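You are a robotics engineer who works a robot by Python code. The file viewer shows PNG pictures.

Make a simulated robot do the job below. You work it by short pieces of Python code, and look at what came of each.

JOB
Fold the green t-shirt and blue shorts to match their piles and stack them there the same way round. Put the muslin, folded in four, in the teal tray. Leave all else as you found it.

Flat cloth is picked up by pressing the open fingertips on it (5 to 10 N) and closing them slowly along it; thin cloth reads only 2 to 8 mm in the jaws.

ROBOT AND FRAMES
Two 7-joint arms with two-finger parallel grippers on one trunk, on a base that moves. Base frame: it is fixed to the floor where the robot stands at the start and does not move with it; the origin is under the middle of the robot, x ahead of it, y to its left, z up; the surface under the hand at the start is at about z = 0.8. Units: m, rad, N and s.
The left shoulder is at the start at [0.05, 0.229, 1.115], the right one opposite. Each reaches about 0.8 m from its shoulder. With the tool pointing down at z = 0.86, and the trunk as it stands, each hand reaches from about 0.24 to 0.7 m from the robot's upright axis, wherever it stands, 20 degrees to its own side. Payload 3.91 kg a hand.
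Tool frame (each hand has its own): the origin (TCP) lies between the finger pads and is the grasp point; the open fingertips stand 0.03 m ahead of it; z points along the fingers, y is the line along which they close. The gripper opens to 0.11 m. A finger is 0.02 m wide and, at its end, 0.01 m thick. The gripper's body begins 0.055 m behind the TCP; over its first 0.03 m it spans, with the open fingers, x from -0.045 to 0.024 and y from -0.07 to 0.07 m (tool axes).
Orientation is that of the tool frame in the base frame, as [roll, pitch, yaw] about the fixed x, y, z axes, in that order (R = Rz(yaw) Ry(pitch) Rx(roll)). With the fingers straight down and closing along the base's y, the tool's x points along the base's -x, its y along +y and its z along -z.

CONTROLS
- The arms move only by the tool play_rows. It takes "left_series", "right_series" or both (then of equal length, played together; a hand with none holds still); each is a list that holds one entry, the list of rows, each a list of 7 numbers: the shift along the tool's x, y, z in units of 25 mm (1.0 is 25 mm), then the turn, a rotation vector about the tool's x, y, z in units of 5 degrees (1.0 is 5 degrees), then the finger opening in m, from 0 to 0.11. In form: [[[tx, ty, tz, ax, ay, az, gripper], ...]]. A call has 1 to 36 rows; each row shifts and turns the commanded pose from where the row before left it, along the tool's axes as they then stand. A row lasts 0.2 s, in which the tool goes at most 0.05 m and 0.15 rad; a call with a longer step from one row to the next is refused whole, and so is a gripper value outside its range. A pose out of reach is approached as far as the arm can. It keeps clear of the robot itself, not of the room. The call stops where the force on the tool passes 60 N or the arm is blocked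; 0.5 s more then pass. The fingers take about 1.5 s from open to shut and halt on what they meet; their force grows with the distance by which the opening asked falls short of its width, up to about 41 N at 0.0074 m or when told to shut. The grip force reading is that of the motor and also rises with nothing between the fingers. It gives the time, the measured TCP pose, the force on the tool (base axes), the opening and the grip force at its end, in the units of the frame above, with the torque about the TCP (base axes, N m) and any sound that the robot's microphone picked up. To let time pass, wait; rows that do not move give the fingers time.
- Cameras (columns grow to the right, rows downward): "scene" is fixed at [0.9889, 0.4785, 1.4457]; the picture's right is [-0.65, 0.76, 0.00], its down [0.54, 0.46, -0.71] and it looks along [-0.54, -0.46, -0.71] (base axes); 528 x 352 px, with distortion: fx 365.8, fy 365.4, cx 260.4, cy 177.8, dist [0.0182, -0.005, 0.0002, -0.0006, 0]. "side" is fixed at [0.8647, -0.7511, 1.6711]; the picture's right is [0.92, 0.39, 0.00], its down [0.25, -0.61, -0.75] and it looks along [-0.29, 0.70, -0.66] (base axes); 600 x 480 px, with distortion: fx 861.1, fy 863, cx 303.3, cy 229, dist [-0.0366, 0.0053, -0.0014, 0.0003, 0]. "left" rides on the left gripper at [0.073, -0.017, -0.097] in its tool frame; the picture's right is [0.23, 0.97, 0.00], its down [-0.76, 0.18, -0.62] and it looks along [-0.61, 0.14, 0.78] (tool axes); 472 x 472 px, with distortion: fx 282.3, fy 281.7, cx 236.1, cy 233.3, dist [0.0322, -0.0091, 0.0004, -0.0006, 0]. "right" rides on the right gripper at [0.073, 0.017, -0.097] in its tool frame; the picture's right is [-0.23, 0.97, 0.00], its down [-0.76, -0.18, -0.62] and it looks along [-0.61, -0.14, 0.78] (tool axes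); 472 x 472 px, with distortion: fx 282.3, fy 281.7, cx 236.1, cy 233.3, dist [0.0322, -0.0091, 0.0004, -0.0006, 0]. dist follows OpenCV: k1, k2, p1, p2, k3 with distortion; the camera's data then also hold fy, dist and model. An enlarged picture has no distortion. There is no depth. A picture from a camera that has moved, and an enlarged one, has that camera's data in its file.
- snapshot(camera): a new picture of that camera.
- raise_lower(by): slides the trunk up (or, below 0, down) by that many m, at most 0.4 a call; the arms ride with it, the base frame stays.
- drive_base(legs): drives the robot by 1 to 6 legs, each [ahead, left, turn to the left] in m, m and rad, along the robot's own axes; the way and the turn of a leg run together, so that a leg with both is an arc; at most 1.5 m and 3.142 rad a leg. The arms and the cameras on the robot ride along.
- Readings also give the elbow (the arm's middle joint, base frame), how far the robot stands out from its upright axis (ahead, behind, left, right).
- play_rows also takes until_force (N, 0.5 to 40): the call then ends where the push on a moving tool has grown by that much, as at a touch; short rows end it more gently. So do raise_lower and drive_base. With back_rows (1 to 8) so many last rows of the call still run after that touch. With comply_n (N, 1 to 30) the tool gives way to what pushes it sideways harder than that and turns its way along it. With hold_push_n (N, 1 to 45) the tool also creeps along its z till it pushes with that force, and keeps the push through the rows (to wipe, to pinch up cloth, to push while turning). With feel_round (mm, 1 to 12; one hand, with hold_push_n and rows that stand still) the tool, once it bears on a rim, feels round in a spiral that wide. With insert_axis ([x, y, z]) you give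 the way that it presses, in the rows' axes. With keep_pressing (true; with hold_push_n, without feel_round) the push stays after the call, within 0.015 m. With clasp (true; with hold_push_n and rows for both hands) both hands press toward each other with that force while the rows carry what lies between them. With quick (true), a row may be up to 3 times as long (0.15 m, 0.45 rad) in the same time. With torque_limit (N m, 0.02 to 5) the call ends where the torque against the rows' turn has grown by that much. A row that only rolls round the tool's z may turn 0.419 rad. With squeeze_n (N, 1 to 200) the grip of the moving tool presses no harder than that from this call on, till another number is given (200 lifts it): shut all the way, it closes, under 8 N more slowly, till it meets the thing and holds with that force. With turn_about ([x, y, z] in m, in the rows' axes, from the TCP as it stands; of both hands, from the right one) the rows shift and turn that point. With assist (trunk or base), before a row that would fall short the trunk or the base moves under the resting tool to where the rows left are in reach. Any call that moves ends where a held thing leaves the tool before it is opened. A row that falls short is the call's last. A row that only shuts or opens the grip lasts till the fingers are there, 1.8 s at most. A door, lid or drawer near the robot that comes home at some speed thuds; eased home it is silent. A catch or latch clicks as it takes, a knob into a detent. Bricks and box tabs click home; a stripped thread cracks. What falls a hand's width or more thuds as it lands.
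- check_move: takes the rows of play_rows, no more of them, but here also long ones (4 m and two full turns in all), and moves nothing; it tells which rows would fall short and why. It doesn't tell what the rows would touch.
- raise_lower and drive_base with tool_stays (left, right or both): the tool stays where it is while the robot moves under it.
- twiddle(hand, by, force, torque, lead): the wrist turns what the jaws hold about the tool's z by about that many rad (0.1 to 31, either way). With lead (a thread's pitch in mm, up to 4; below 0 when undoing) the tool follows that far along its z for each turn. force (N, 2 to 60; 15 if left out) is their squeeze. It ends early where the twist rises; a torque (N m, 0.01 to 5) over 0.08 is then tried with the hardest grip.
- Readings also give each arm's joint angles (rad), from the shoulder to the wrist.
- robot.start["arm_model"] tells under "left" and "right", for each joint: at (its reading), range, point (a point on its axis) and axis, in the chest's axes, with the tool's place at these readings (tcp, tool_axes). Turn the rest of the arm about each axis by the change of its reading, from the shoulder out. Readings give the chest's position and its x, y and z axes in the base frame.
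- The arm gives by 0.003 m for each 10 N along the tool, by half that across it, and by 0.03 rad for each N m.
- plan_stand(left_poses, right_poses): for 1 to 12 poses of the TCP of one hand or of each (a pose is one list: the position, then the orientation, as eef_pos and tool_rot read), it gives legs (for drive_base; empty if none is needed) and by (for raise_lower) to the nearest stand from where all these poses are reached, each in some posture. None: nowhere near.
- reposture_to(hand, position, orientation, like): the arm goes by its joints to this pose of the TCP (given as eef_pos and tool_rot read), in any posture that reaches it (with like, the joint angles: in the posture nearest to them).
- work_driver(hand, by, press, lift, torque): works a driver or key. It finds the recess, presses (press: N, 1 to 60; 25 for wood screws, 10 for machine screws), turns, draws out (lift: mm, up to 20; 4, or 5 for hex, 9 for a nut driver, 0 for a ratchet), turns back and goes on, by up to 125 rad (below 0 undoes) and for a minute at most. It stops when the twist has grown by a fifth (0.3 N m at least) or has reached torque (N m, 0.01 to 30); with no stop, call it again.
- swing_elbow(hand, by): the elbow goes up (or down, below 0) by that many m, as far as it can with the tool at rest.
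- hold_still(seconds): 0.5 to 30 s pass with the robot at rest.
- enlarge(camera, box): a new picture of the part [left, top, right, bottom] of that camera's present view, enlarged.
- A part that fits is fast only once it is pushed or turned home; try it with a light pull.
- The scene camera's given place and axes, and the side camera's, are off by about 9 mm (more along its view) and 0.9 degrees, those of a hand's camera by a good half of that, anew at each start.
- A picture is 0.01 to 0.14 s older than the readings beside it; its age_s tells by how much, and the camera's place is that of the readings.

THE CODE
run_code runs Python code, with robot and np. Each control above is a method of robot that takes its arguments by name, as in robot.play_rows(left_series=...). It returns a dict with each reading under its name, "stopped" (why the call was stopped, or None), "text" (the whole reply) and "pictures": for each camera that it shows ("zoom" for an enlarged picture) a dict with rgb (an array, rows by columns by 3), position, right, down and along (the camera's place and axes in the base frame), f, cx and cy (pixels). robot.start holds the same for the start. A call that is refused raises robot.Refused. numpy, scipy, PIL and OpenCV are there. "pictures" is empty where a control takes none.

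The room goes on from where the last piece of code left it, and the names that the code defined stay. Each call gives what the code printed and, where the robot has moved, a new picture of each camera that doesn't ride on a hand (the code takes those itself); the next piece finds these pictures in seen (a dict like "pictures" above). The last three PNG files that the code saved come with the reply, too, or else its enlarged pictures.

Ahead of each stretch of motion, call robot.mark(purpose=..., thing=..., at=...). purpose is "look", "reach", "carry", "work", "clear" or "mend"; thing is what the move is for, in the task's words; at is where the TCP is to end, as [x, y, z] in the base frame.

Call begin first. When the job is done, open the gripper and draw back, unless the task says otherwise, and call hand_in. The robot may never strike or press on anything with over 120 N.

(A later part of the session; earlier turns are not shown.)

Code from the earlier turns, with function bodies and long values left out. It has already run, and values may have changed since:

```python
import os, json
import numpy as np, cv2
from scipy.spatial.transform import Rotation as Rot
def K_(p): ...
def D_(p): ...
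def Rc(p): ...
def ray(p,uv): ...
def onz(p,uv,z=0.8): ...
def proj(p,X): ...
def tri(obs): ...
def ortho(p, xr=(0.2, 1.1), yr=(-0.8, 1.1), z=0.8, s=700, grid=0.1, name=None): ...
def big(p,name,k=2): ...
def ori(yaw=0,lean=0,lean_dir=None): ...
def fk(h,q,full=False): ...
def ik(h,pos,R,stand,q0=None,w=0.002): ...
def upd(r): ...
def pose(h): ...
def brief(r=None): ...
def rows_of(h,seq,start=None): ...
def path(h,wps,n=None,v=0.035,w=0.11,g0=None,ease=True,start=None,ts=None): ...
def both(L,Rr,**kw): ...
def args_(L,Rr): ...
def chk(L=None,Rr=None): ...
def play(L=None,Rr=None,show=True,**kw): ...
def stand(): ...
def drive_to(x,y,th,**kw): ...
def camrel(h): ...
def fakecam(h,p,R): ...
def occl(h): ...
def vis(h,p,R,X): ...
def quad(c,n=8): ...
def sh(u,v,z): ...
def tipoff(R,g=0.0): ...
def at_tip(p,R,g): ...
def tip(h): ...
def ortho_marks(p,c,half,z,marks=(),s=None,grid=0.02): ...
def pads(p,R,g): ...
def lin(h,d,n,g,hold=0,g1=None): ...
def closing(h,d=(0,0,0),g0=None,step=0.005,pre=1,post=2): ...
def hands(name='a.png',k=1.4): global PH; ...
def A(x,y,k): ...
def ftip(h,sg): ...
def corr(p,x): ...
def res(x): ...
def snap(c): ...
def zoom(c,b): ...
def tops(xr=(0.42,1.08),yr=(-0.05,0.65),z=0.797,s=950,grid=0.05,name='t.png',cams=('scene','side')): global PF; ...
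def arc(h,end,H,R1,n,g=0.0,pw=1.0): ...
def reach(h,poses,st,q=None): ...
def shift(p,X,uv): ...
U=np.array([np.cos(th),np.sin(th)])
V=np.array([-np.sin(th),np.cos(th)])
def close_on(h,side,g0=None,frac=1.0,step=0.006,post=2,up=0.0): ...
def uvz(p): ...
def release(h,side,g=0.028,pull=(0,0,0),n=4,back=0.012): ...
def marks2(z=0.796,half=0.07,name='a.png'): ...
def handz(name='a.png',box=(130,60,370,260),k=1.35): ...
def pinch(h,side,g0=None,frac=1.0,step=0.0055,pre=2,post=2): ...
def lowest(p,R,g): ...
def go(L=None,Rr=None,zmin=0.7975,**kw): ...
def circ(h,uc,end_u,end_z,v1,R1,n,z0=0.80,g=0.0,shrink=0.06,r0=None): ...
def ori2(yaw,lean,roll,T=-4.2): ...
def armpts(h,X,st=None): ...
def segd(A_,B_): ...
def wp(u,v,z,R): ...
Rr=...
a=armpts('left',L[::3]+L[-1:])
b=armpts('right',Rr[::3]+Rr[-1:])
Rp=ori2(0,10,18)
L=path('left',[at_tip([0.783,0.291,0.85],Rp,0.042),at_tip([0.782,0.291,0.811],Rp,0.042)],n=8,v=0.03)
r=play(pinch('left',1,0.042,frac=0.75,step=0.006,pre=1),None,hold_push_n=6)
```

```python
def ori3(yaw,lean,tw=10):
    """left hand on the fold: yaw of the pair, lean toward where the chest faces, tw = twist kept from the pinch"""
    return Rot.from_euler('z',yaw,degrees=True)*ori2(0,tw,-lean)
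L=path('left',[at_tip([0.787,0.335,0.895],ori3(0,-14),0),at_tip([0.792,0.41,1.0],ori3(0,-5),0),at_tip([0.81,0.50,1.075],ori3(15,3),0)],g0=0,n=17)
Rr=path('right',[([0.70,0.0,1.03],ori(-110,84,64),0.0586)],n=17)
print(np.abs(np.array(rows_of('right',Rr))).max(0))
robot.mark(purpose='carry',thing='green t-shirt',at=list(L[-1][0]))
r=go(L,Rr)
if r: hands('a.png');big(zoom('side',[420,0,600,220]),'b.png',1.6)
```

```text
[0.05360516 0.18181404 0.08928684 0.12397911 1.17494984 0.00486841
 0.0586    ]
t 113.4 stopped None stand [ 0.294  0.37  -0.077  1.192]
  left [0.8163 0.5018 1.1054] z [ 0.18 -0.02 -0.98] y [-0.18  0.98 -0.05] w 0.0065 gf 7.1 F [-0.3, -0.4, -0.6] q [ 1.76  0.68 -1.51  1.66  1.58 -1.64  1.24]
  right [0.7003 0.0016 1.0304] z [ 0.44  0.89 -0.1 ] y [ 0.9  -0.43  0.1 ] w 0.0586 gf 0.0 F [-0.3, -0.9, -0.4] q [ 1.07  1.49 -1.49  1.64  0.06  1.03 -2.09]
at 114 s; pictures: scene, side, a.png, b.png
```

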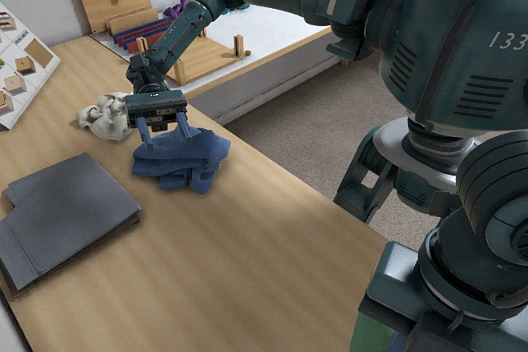

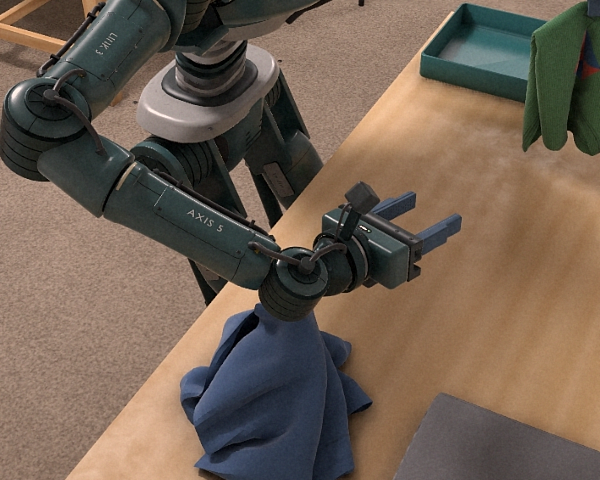

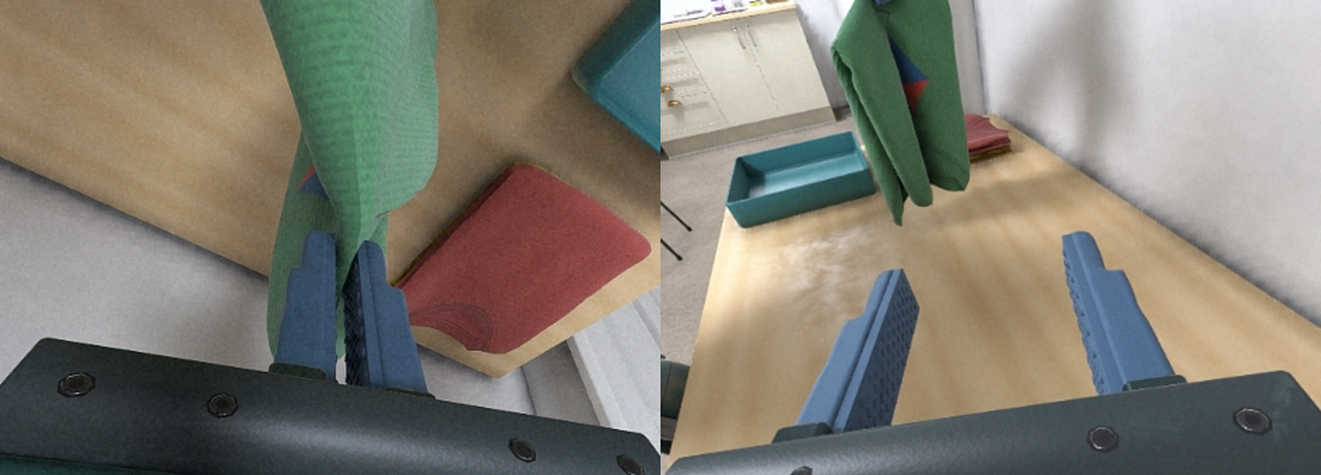

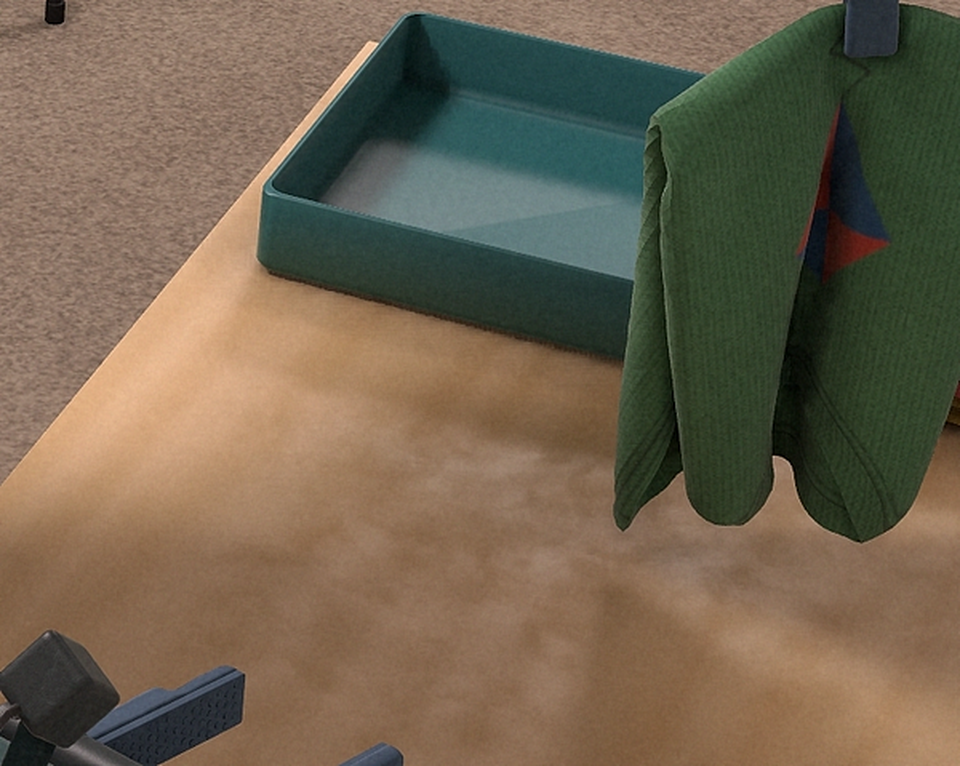

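```python
def oriX(yaw,lean,side,T=-4.2):
    """closing across the table. lean: fingers point away from the robot; side: fingers point to the left"""
    a=np.radians(T);Uv=np.array([np.cos(a),np.sin(a),0]);Vv=np.array([-np.sin(a),np.cos(a),0])
    return Rot.from_rotvec(-Vv*np.radians(lean))*Rot.from_rotvec(Uv*np.radians(side))*ori(T+yaw)
print((ori3(90,30).inv()*oriX(90,30,10)).magnitude())
st=stand()
print('left lay');reach('left',[at_tip([0.9,0.47,1.07],ori3(55,12),0),at_tip([0.97,0.45,1.05],ori3(90,20),0),at_tip([0.8,0.45,0.92],ori3(90,30),0),at_tip([0.70,0.45,0.82],ori3(90,30),0),at_tip([0.70,0.515,0.80],oriX(90,18,-25),0)],st)
print('left alt');reach('left',[at_tip([0.70,0.515,0.80],oriX(0,18,-25),0),at_tip([0.70,0.515,0.80],oriX(-90,18,-15),0)],st)
print('right');reach('right',[at_tip([0.70,0.2,0.9],oriX(-90,10,45),0),at_tip([0.70,0.385,0.80],oriX(-90,18,25),0)],st)
st3=[0.315,0.64,-0.078,1.19]
print('pile L');reach('left',[at_tip([1.02,0.82,1.06],oriX(0,35,-25),0),at_tip([1.02,0.82,1.06],oriX(90,35,-25),0),at_tip([0.84,0.83,0.85],oriX(90,30,-25),0)],st3)
print('pile R');reach('right',[at_tip([0.84,0.70,0.85],oriX(-90,30,25),0),at_tip([1.02,0.69,1.06],oriX(-90,40,25),0)],st3)
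```

```text
1.8200548080610225e-16
left lay
  left [0.898 0.478 1.101] [ 1.73  0.49 -1.53  1.31  1.46 -1.55  1.81] 0.0 0.0
  left [0.96  0.455 1.079] [ 1.7   0.24 -1.59  0.95  1.31 -1.5   2.32] 0.0 0.0
  left [0.785 0.456 0.947] [ 1.26  0.57 -1.49  1.95  0.75 -1.65  2.96] 0.0 0.0
  left [0.685 0.456 0.847] [ 0.72  0.56 -1.36  2.11  0.27 -1.77  2.96] 0.0 0.0
  left [0.691 0.519 0.83 ] [ 0.61  1.07 -1.16  2.08  0.98 -0.85  2.47] 0.0 0.0
left alt
  left [0.702 0.528 0.829] [ 1.13  1.1  -1.76  2.04  1.03 -0.63  1.03] 0.0 0.0
  left [0.69  0.514 0.83 ] [ 1.46  0.93 -2.14  2.12  0.79 -0.75 -0.07] 0.0 0.0
right
  right [0.694 0.186 0.928] [ 1.43  1.11 -1.84  1.98 -1.15  0.59 -1.16] 0.0 0.0
  right [0.69  0.382 0.83 ] [ 1.07  0.4  -1.68  1.85 -2.42  0.97 -0.02] 0.0 0.0
pile L
  left [1.014 0.833 1.088] [ 1.5   0.7  -1.3   1.09  1.66 -1.05  0.19] 0.0 0.0
  left [1.002 0.825 1.086] [ 1.52  0.73 -1.34  1.17  1.66 -1.02  1.82] 0.0 0.0
  left [0.825 0.835 0.877] [ 1.08  1.11 -1.5   1.84  1.23 -0.61  2.24] 0.0 0.0
pile R
  right [0.824 0.698 0.877] [ 1.65  0.02 -2.22  1.51  0.87 -0.54 -2.77] 0.0 0.0
  right [1.    0.688 1.084] [ 2.06 -0.18 -2.53  1.14  1.39 -0.17 -2.96] 0.019 0.195
at 114 s; pictures: none, as the robot has not moved
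```

```python
L=path('left',[at_tip([0.90,0.475,1.085],ori3(55,12),0),at_tip([0.975,0.45,1.06],ori3(90,22),0),at_tip([0.93,0.452,1.0],ori3(90,24),0),at_tip([0.83,0.459,0.89],ori3(90,22),0),at_tip([0.76,0.464,0.835],ori3(90,18),0),at_tip([0.725,0.467,0.818],ori3(90,15),0)],g0=0,w=0.12)
print(len(L))
robot.mark(purpose='carry',thing='green t-shirt',at=list(L[-1][0]))
r=go(L,None)
if r: hands('a.png');big(zoom('side',[440,60,600,220]),'b.png',1.6);big(zoom('right',[100,60,340,220]),'c.png',2)
```

```text
27
t 120.2 stopped None stand [ 0.294  0.37  -0.077  1.192]
  left [0.7171 0.4732 0.8492] z [ 0.27  0.15 -0.95] y [-0.96  0.07 -0.26] w 0.006 gf 6.0 F [0.3, -0.3, 0.9] q [ 1.16  0.6  -1.64  1.94  0.86 -1.55  3.  ]
  right [0.7002 0.0012 1.0299] z [ 0.44  0.89 -0.1 ] y [ 0.9  -0.43  0.1 ] w 0.0586 gf 0.0 F [-0.2, -0.6, -0.6] q [ 1.07  1.49 -1.49  1.64  0.06  1.04 -2.1 ]
at 121 s; pictures: scene, side, a.png, b.png, c.png
```

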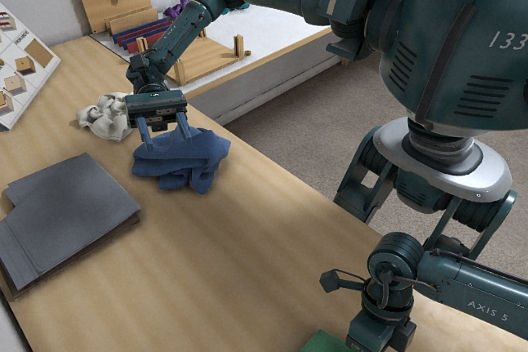

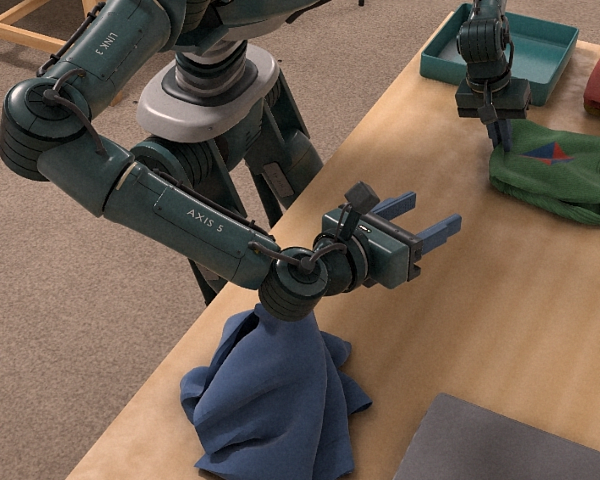

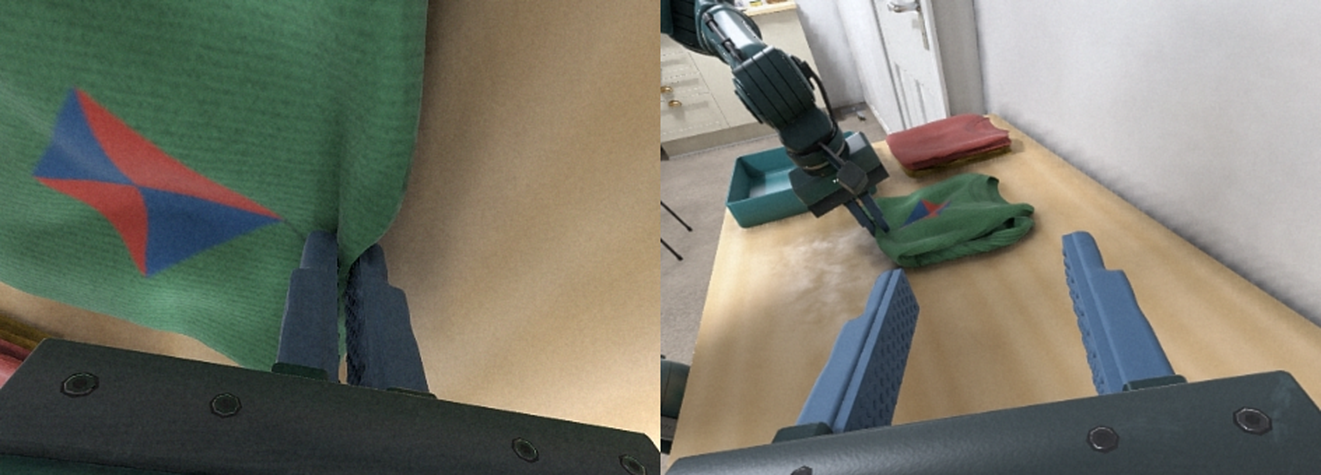

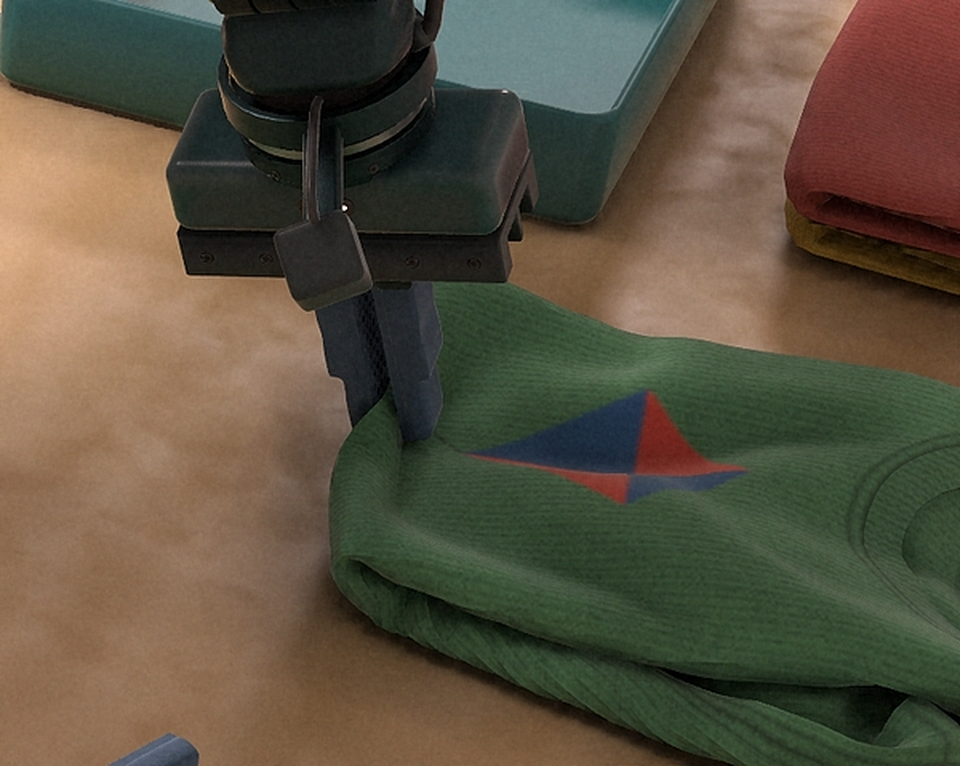

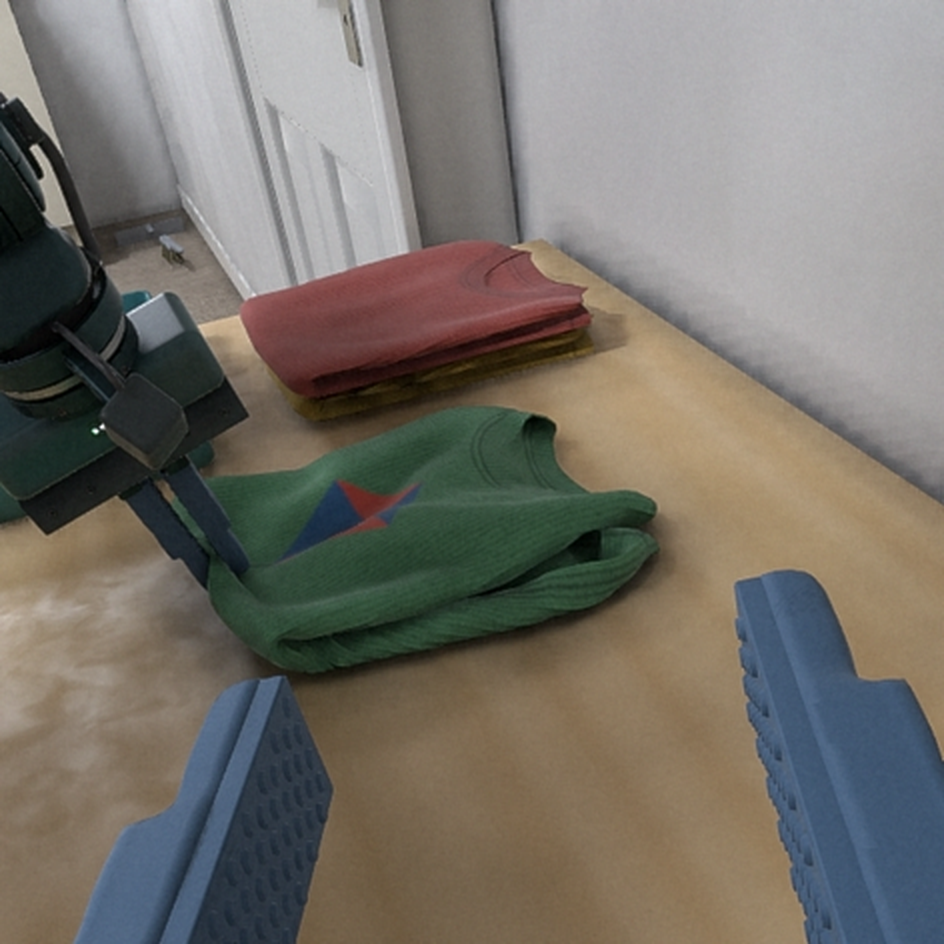

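```python
RLc=oriX(-90,16,-15);RRc=oriX(-90,16,22)
L=release('left',1,0.035,n=3,back=0.015)
L+=path('left',[at_tip([0.722,0.485,0.875],oriX(60,15,5),0.04),at_tip([0.725,0.52,0.885],oriX(-20,15,-8),0.04),at_tip([0.72,0.535,0.865],RLc,0.04)],n=28,start=L[-1][:2],g0=0.035)
Rr=path('right',[at_tip([0.72,0.2,0.97],ori(-100,55,65),0.05),at_tip([0.715,0.34,0.90],oriX(-90,16,28),0.04),at_tip([0.712,0.40,0.865],RRc,0.04)],n=31)
print(np.abs(np.array(rows_of('left',L))).max(0),[round(np.linalg.norm(x[0]-y[0]),3) for x,y in zip(L[::3],Rr[::3])])
robot.mark(purpose='reach',thing='green t-shirt',at=list(L[-1][0]))
r=go(L,Rr)
if r: hands('a.png');big(zoom('side',[440,80,600,240]),'b.png',1.6);tops(xr=(0.62,0.98),yr=(0.3,0.66),z=0.812,s=1200,grid=0.02,cams=('left','right','side'))
```

```text
[0.19993608 0.28       0.3083672  0.2551382  0.19192473 1.53178455
 0.04      ] [np.float64(0.496), np.float64(0.458), np.float64(0.422), np.float64(0.386), np.float64(0.346), np.float64(0.306), np.float64(0.264), np.float64(0.225), np.float64(0.189), np.float64(0.159), np.float64(0.135)]
t 128.0 stopped None stand [ 0.294  0.37  -0.077  1.192]
  left [0.7102 0.5337 0.895 ] z [ 0.25 -0.28 -0.93] y [ 0.96 -0.07  0.28] w 0.041 gf 0.1 F [-0.3, -0.5, 0.6] q [ 1.47  1.08 -1.9   2.15  1.12 -0.9  -0.39]
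  right [0.7031 0.3991 0.8954] z [ 0.28  0.36 -0.89] y [ 0.96 -0.07  0.28] w 0.0406 gf 0.0 F [-0.2, -0.2, -0.8] q [ 1.48  0.28 -1.9   1.86 -2.11  0.9   0.16]
at 128 s; pictures: scene, side, a.png, b.png, t.png
```

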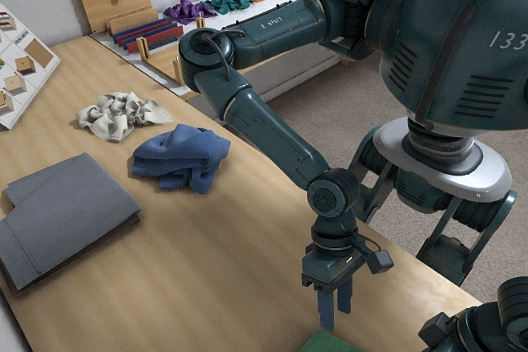

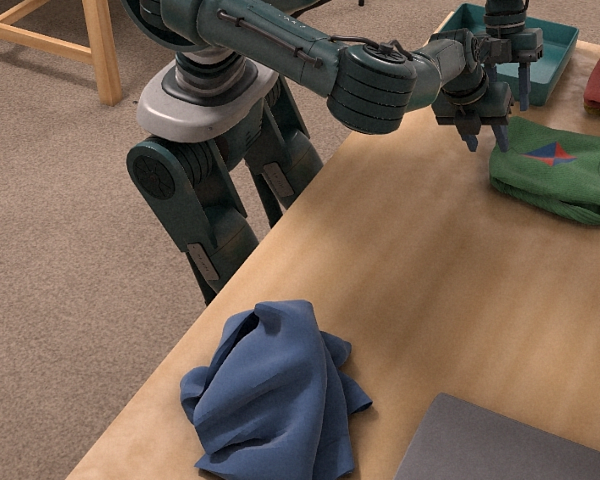

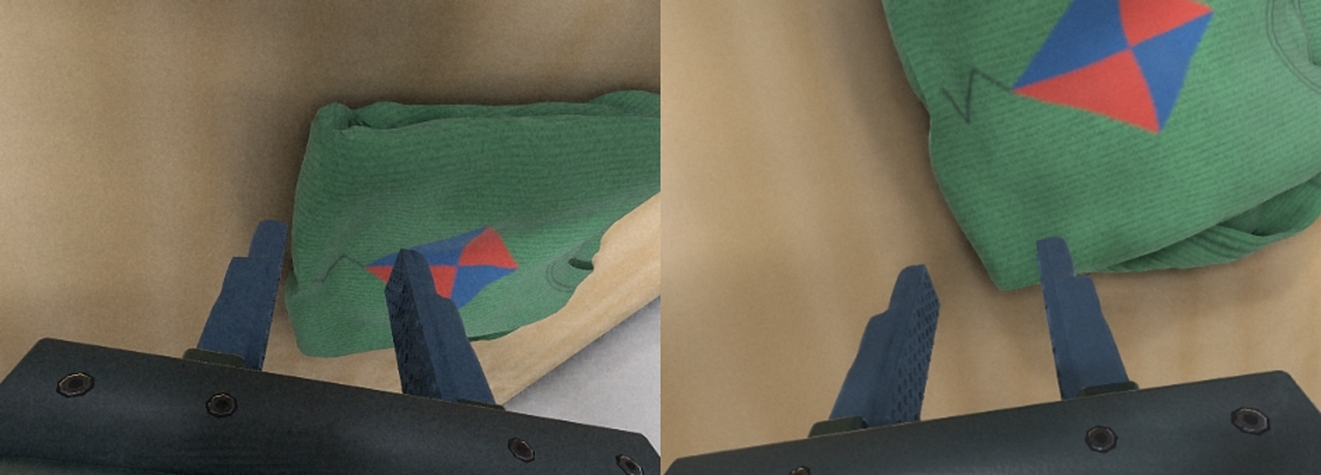

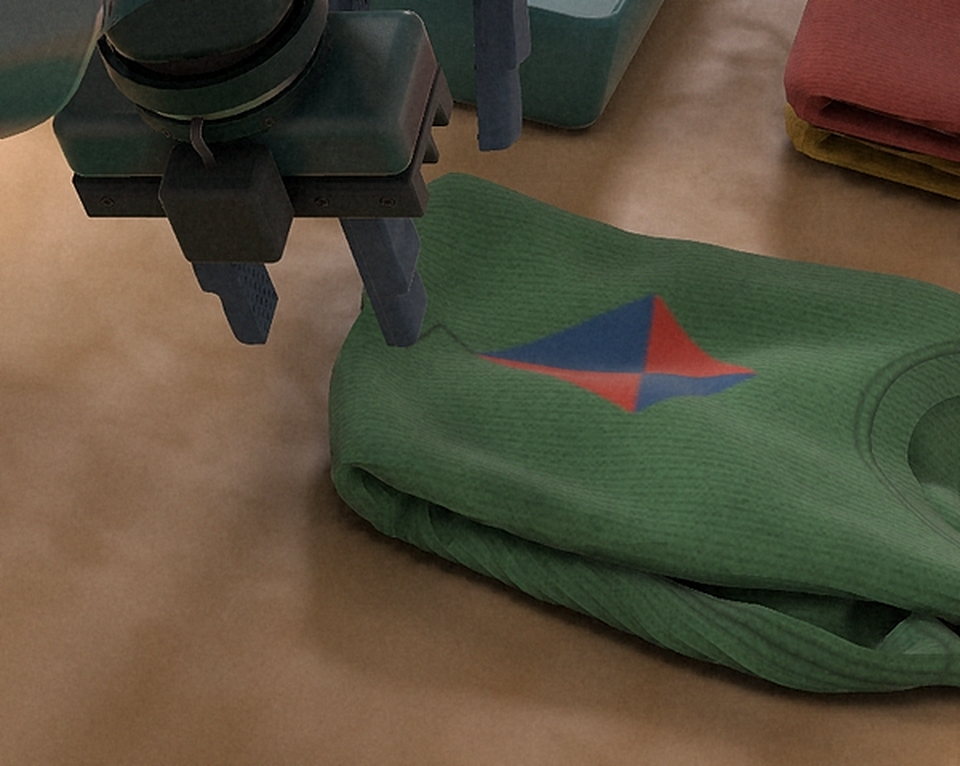

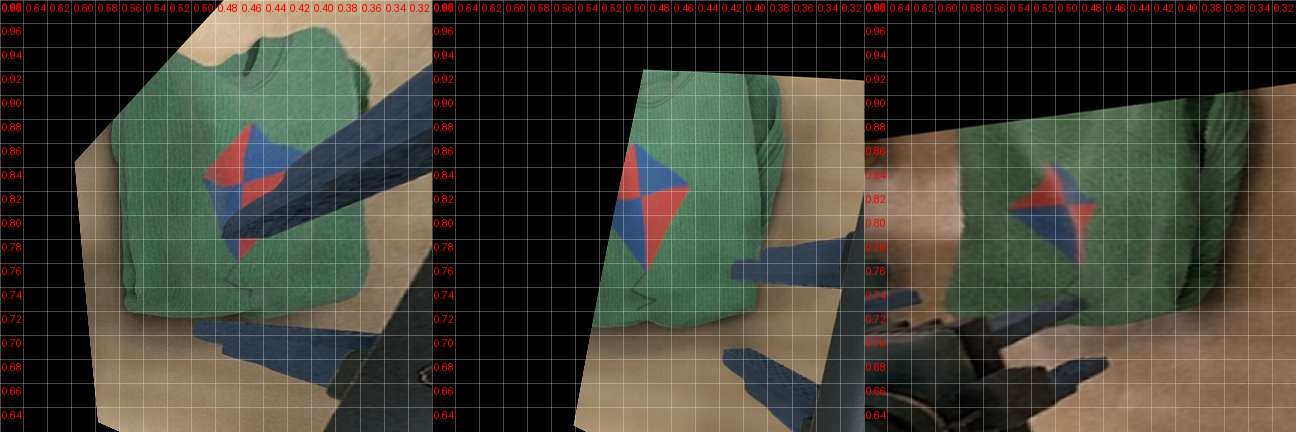

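```python
big(zoom('side',[520,175,600,235]),'a.png',1.6);big(zoom('right',[290,90,472,220]),'b.png',2);big(zoom('left',[200,30,472,150]),'c.png',2.2)
```

```text
at 128 s; pictures: a.png, b.png, c.png
```

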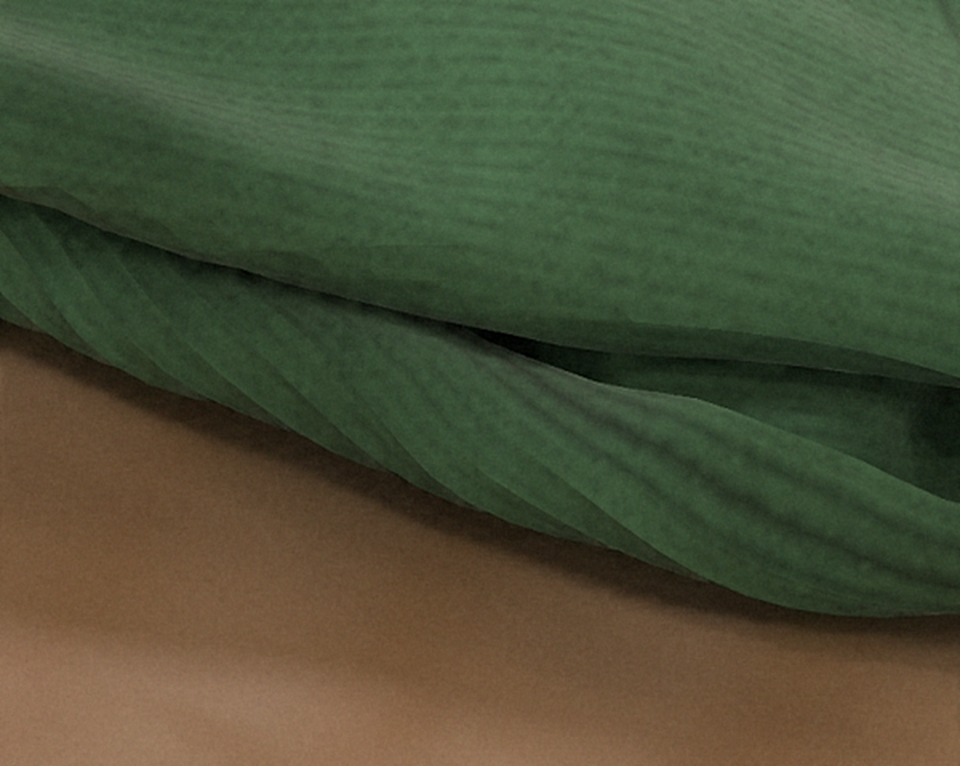

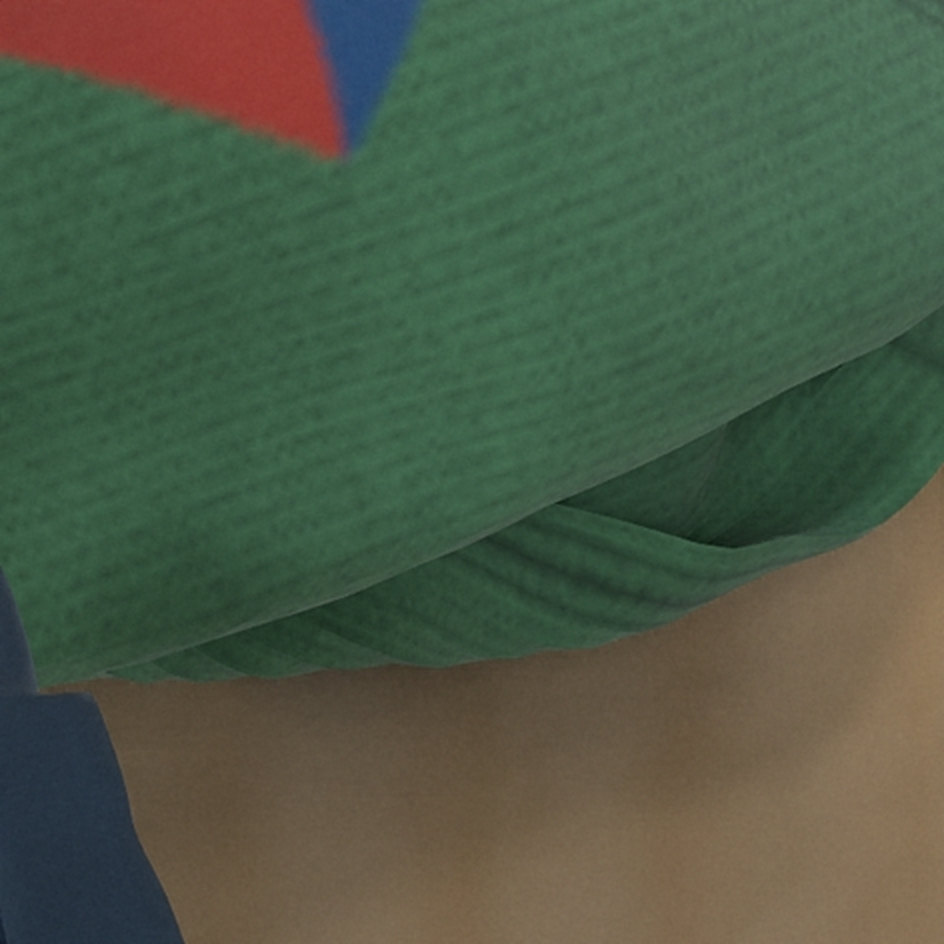

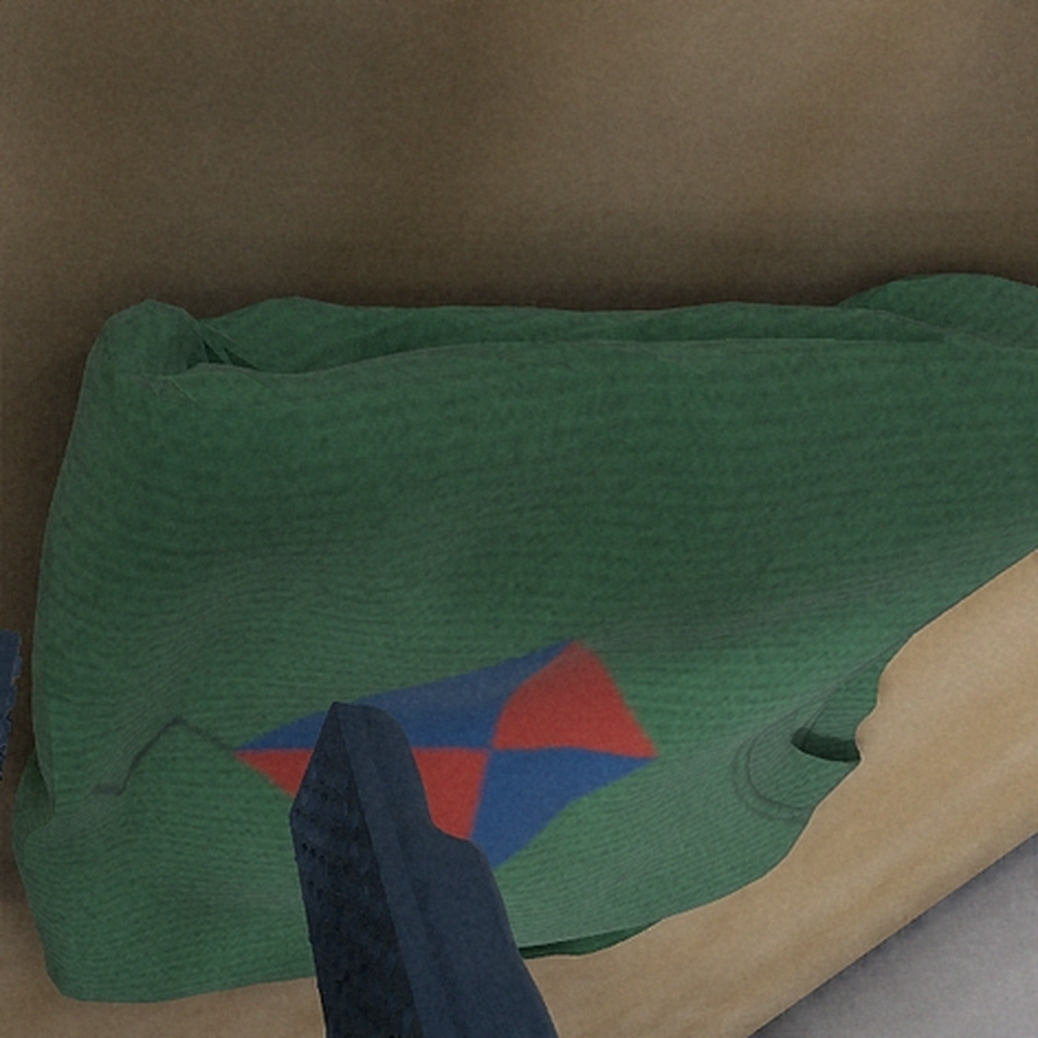

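```python
import time
RLs=oriX(-90,18,-15);RRs=oriX(-90,18,22)
L,Rr=both([at_tip([0.83,0.53,0.885],RLs,0.04),at_tip([0.925,0.525,0.872],RLs,0.04)],[at_tip([0.83,0.40,0.885],RRs,0.04),at_tip([0.925,0.398,0.872],RRs,0.04)])
robot.mark(purpose='mend',thing='green t-shirt',at=list(L[-1][0]))
r=go(L,Rr)
if r:
    Zl=zoom('left',[20,0,420,300]);Zr=zoom('right',[60,0,440,280]);big(Zl,'a.png',2);big(Zr,'b.png',2)
    tops(xr=(0.8,1.02),yr=(0.33,0.61),z=0.825,s=2300,grid=0.02,cams=('left','right'))
```

```text
t 130.4 stopped None stand [ 0.294  0.37  -0.077  1.189]
  left [0.9153 0.5227 0.9019] z [ 0.28 -0.28 -0.92] y [ 0.95 -0.07  0.31] w 0.041 gf 0.0 F [-0.5, -0.7, 0.5] q [ 1.47  0.66 -1.78  1.28  1.6  -0.89 -1.  ]
  right [0.9152 0.396  0.9021] z [ 0.31  0.35 -0.88] y [ 0.95 -0.07  0.31] w 0.0406 gf 0.0 F [0.0, 0.1, -0.4] q [ 1.41 -0.02 -1.72  0.82 -1.55  0.87 -0.8 ]
at 130 s; pictures: scene, side, a.png, b.png, t.png
```

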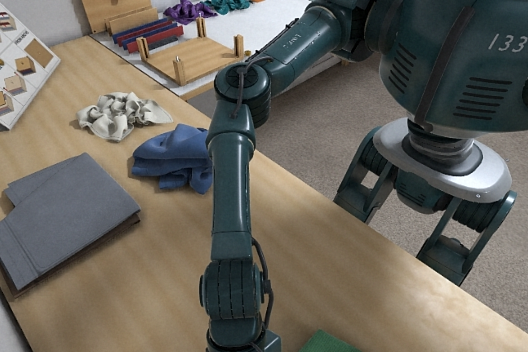

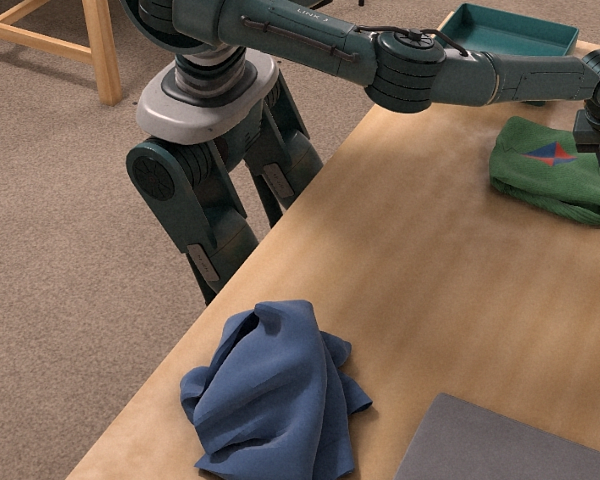

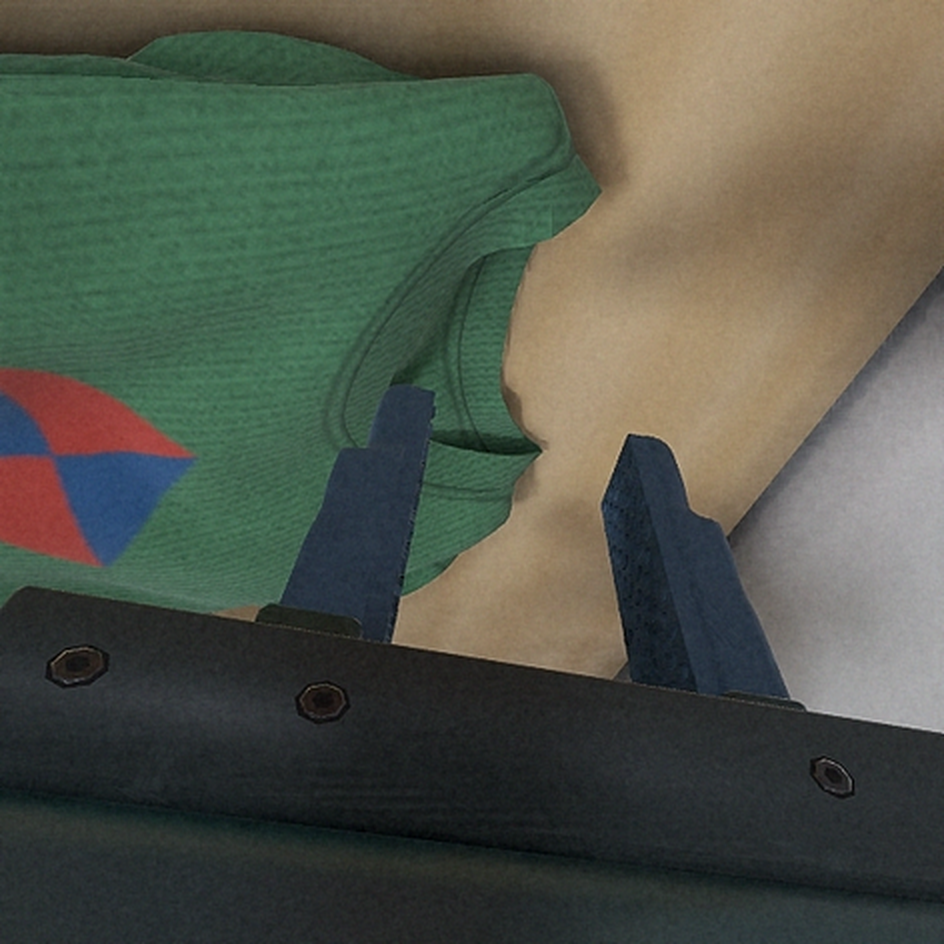

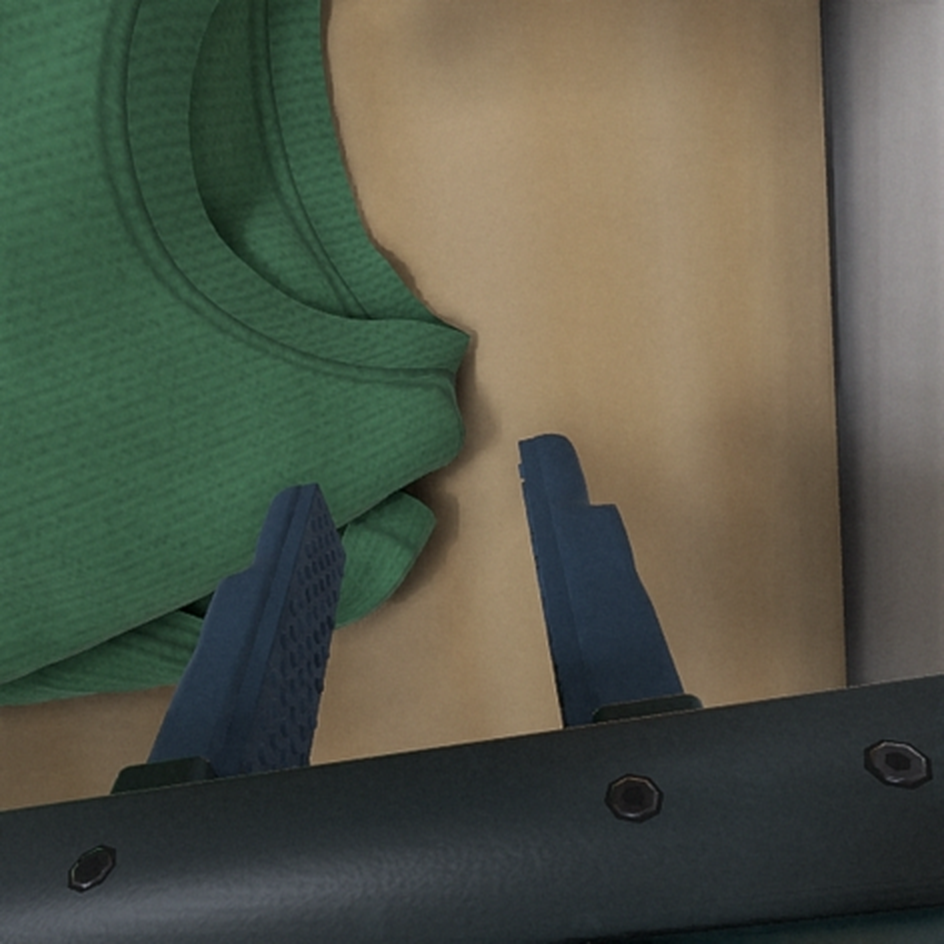

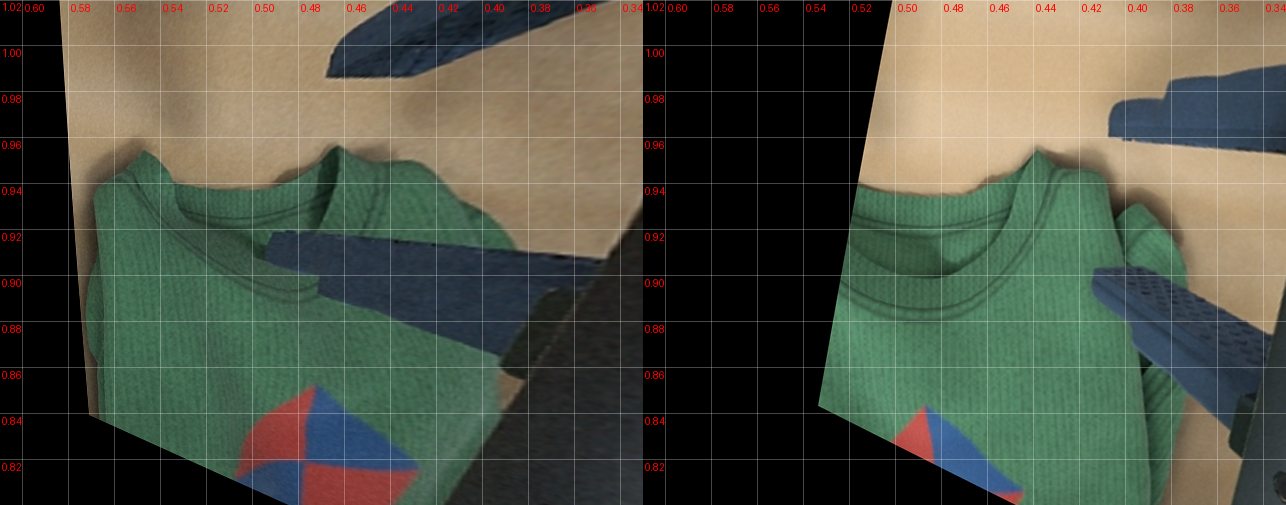

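```python
print(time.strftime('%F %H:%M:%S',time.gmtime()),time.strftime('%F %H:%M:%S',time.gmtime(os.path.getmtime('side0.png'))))
for nm,o in {'collarR':[(Zl,A(542,451,2)),(Zr,A(471,334,2))],'neckseamR':[(Zl,A(512,493,2)),(Zr,A(457,372,2))],'shR':[(Zl,A(462,552,2)),(Zr,A(460,455,2))]}.items():
    X,e=tri(o);print(nm,X.round(4),np.round(e,1))
for z in [0.81,0.82,0.83,0.84]:
    print(z,'collarL',onz(Zl,A(600,192,2),z).round(3),'shL',onz(Zl,A(538,76,2),z).round(3),'seamL',onz(Zl,A(570,148,2),z).round(3))
print(onz(Zr,A(435,520,2),0.81))
```

```text
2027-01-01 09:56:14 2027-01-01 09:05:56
collarR [0.9646 0.4403 0.8034] [3.8 4.9]
neckseamR [0.9529 0.4307 0.8145] [1.8 2.4]
shR [0.9393 0.4086 0.824 ] [5.4 7.5]
0.81 collarL [0.962 0.54  0.81 ] shL [0.941 0.564 0.81 ] seamL [0.951 0.55  0.81 ]
0.82 collarL [0.957 0.545 0.82 ] shL [0.937 0.567 0.82 ] seamL [0.947 0.554 0.82 ]
0.83 collarL [0.952 0.55  0.83 ] shL [0.934 0.571 0.83 ] seamL [0.943 0.558 0.83 ]
0.84 collarL [0.947 0.555 0.84 ] shL [0.93  0.574 0.84 ] seamL [0.939 0.563 0.84 ]
[0.93388042 0.39091336 0.81      ]
at 130 s; pictures: none, as the robot has not moved
```

```python
RLs=oriX(-90,14,-15);RRs=oriX(-90,17,22)
L,Rr=both([at_tip([0.940,0.553,0.845],RLs,0.04),at_tip([0.940,0.553,0.820],RLs,0.04)],[at_tip([0.945,0.421,0.845],RRs,0.04),at_tip([0.945,0.422,0.820],RRs,0.04)],n=7)
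robot.mark(purpose='mend',thing='green t-shirt',at=list(L[-1][0]))
r=go(L,Rr)
if r:
    r=go(lin('left',[0,0,-0.003],1,0.04,5),lin('right',[0,0,-0.003],1,0.04,5),hold_push_n=4)
    print(tip('left'),tip('right'));handz(box=(100,40,400,280))
```

```text
NOT RUN: right hand would fall short: row 6, 7 (row 6: joint 2 at its end (1 is at the shoulder); short by 0.006 m and 0.0 rad; the last pose is in reach with the trunk moved by -0.05 m; with assist the robot looks for a place from which the rows are in reach)
at 130 s; pictures: scene, side
```

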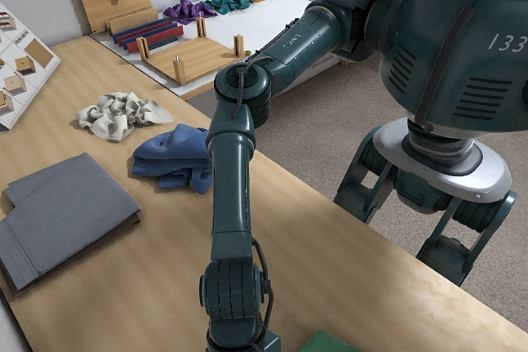

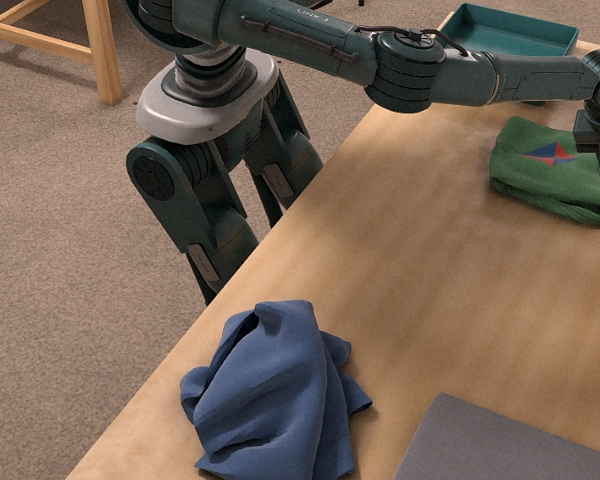

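```python
robot.mark(purpose='mend',thing='green t-shirt',at=list(at_tip([0.940,0.553,0.815],RLs,0)[0]))
drive_to(0.303,0.48,-0.078,tool_stays='both');brief()
L,Rr=both([at_tip([0.940,0.553,0.845],RLs,0.04),at_tip([0.940,0.553,0.820],RLs,0.04)],[at_tip([0.945,0.421,0.845],RRs,0.04),at_tip([0.945,0.422,0.820],RRs,0.04)],n=7)
r=go(L,Rr)
if r:
    r=go(lin('left',[0,0,-0.003],1,0.04,5),lin('right',[0,0,-0.003],1,0.04,5),hold_push_n=4)
    print(tip('left'),tip('right'));handz(box=(100,40,400,280))
```

```text
t 133.5 stopped None stand [ 0.303  0.479 -0.077  1.195]
  left [0.9151 0.5238 0.9019] z [ 0.28 -0.28 -0.92] y [ 0.95 -0.07  0.31] w 0.041 gf 0.1 F [-0.3, -0.6, 0.7] q [ 1.47  0.42 -1.81  1.23  1.52 -0.88 -0.75]
  right [0.9149 0.3959 0.9016] z [ 0.31  0.35 -0.88] y [ 0.95 -0.07  0.31] w 0.0406 gf 0.0 F [0.0, 0.5, -0.2] q [ 1.41  0.3  -1.72  1.1  -1.56  0.84 -0.86]
t 135.9 stopped None stand [ 0.303  0.479 -0.077  1.195]
  left [0.9324 0.5519 0.8505] z [ 0.21 -0.28 -0.94] y [ 0.97 -0.07  0.24] w 0.041 gf 0.1 F [-0.4, -0.4, 0.7] q [ 1.35  0.37 -1.74  0.99  1.62 -0.89 -1.01]
  right [0.9358 0.4192 0.8502] z [ 0.3   0.35 -0.89] y [ 0.95 -0.07  0.3 ] w 0.0406 gf 0.0 F [0.0, 0.3, -0.3] q [ 1.29  0.12 -1.68  0.76 -1.5   0.82 -1.04]
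t 137.5 stopped None stand [ 0.303  0.479 -0.077  1.195]
  left [0.9338 0.5495 0.8414] z [ 0.21 -0.28 -0.94] y [ 0.97 -0.07  0.24] w 0.041 gf 0.1 F [-0.8, -0.2, 1.4] q [ 1.32  0.35 -1.74  0.95  1.62 -0.88 -1.03]
  right [0.938  0.4228 0.8389] z [ 0.3   0.35 -0.89] y [ 0.95 -0.07  0.29] w 0.0403 gf 0.1 F [-0.3, 0.1, 1.1] q [ 1.27  0.08 -1.67  0.69 -1.48  0.81 -1.09]
[0.94158325 0.55076404 0.8107761 ] [0.9473824  0.42398041 0.80872423]
at 138 s; pictures: scene, side, a.png
```

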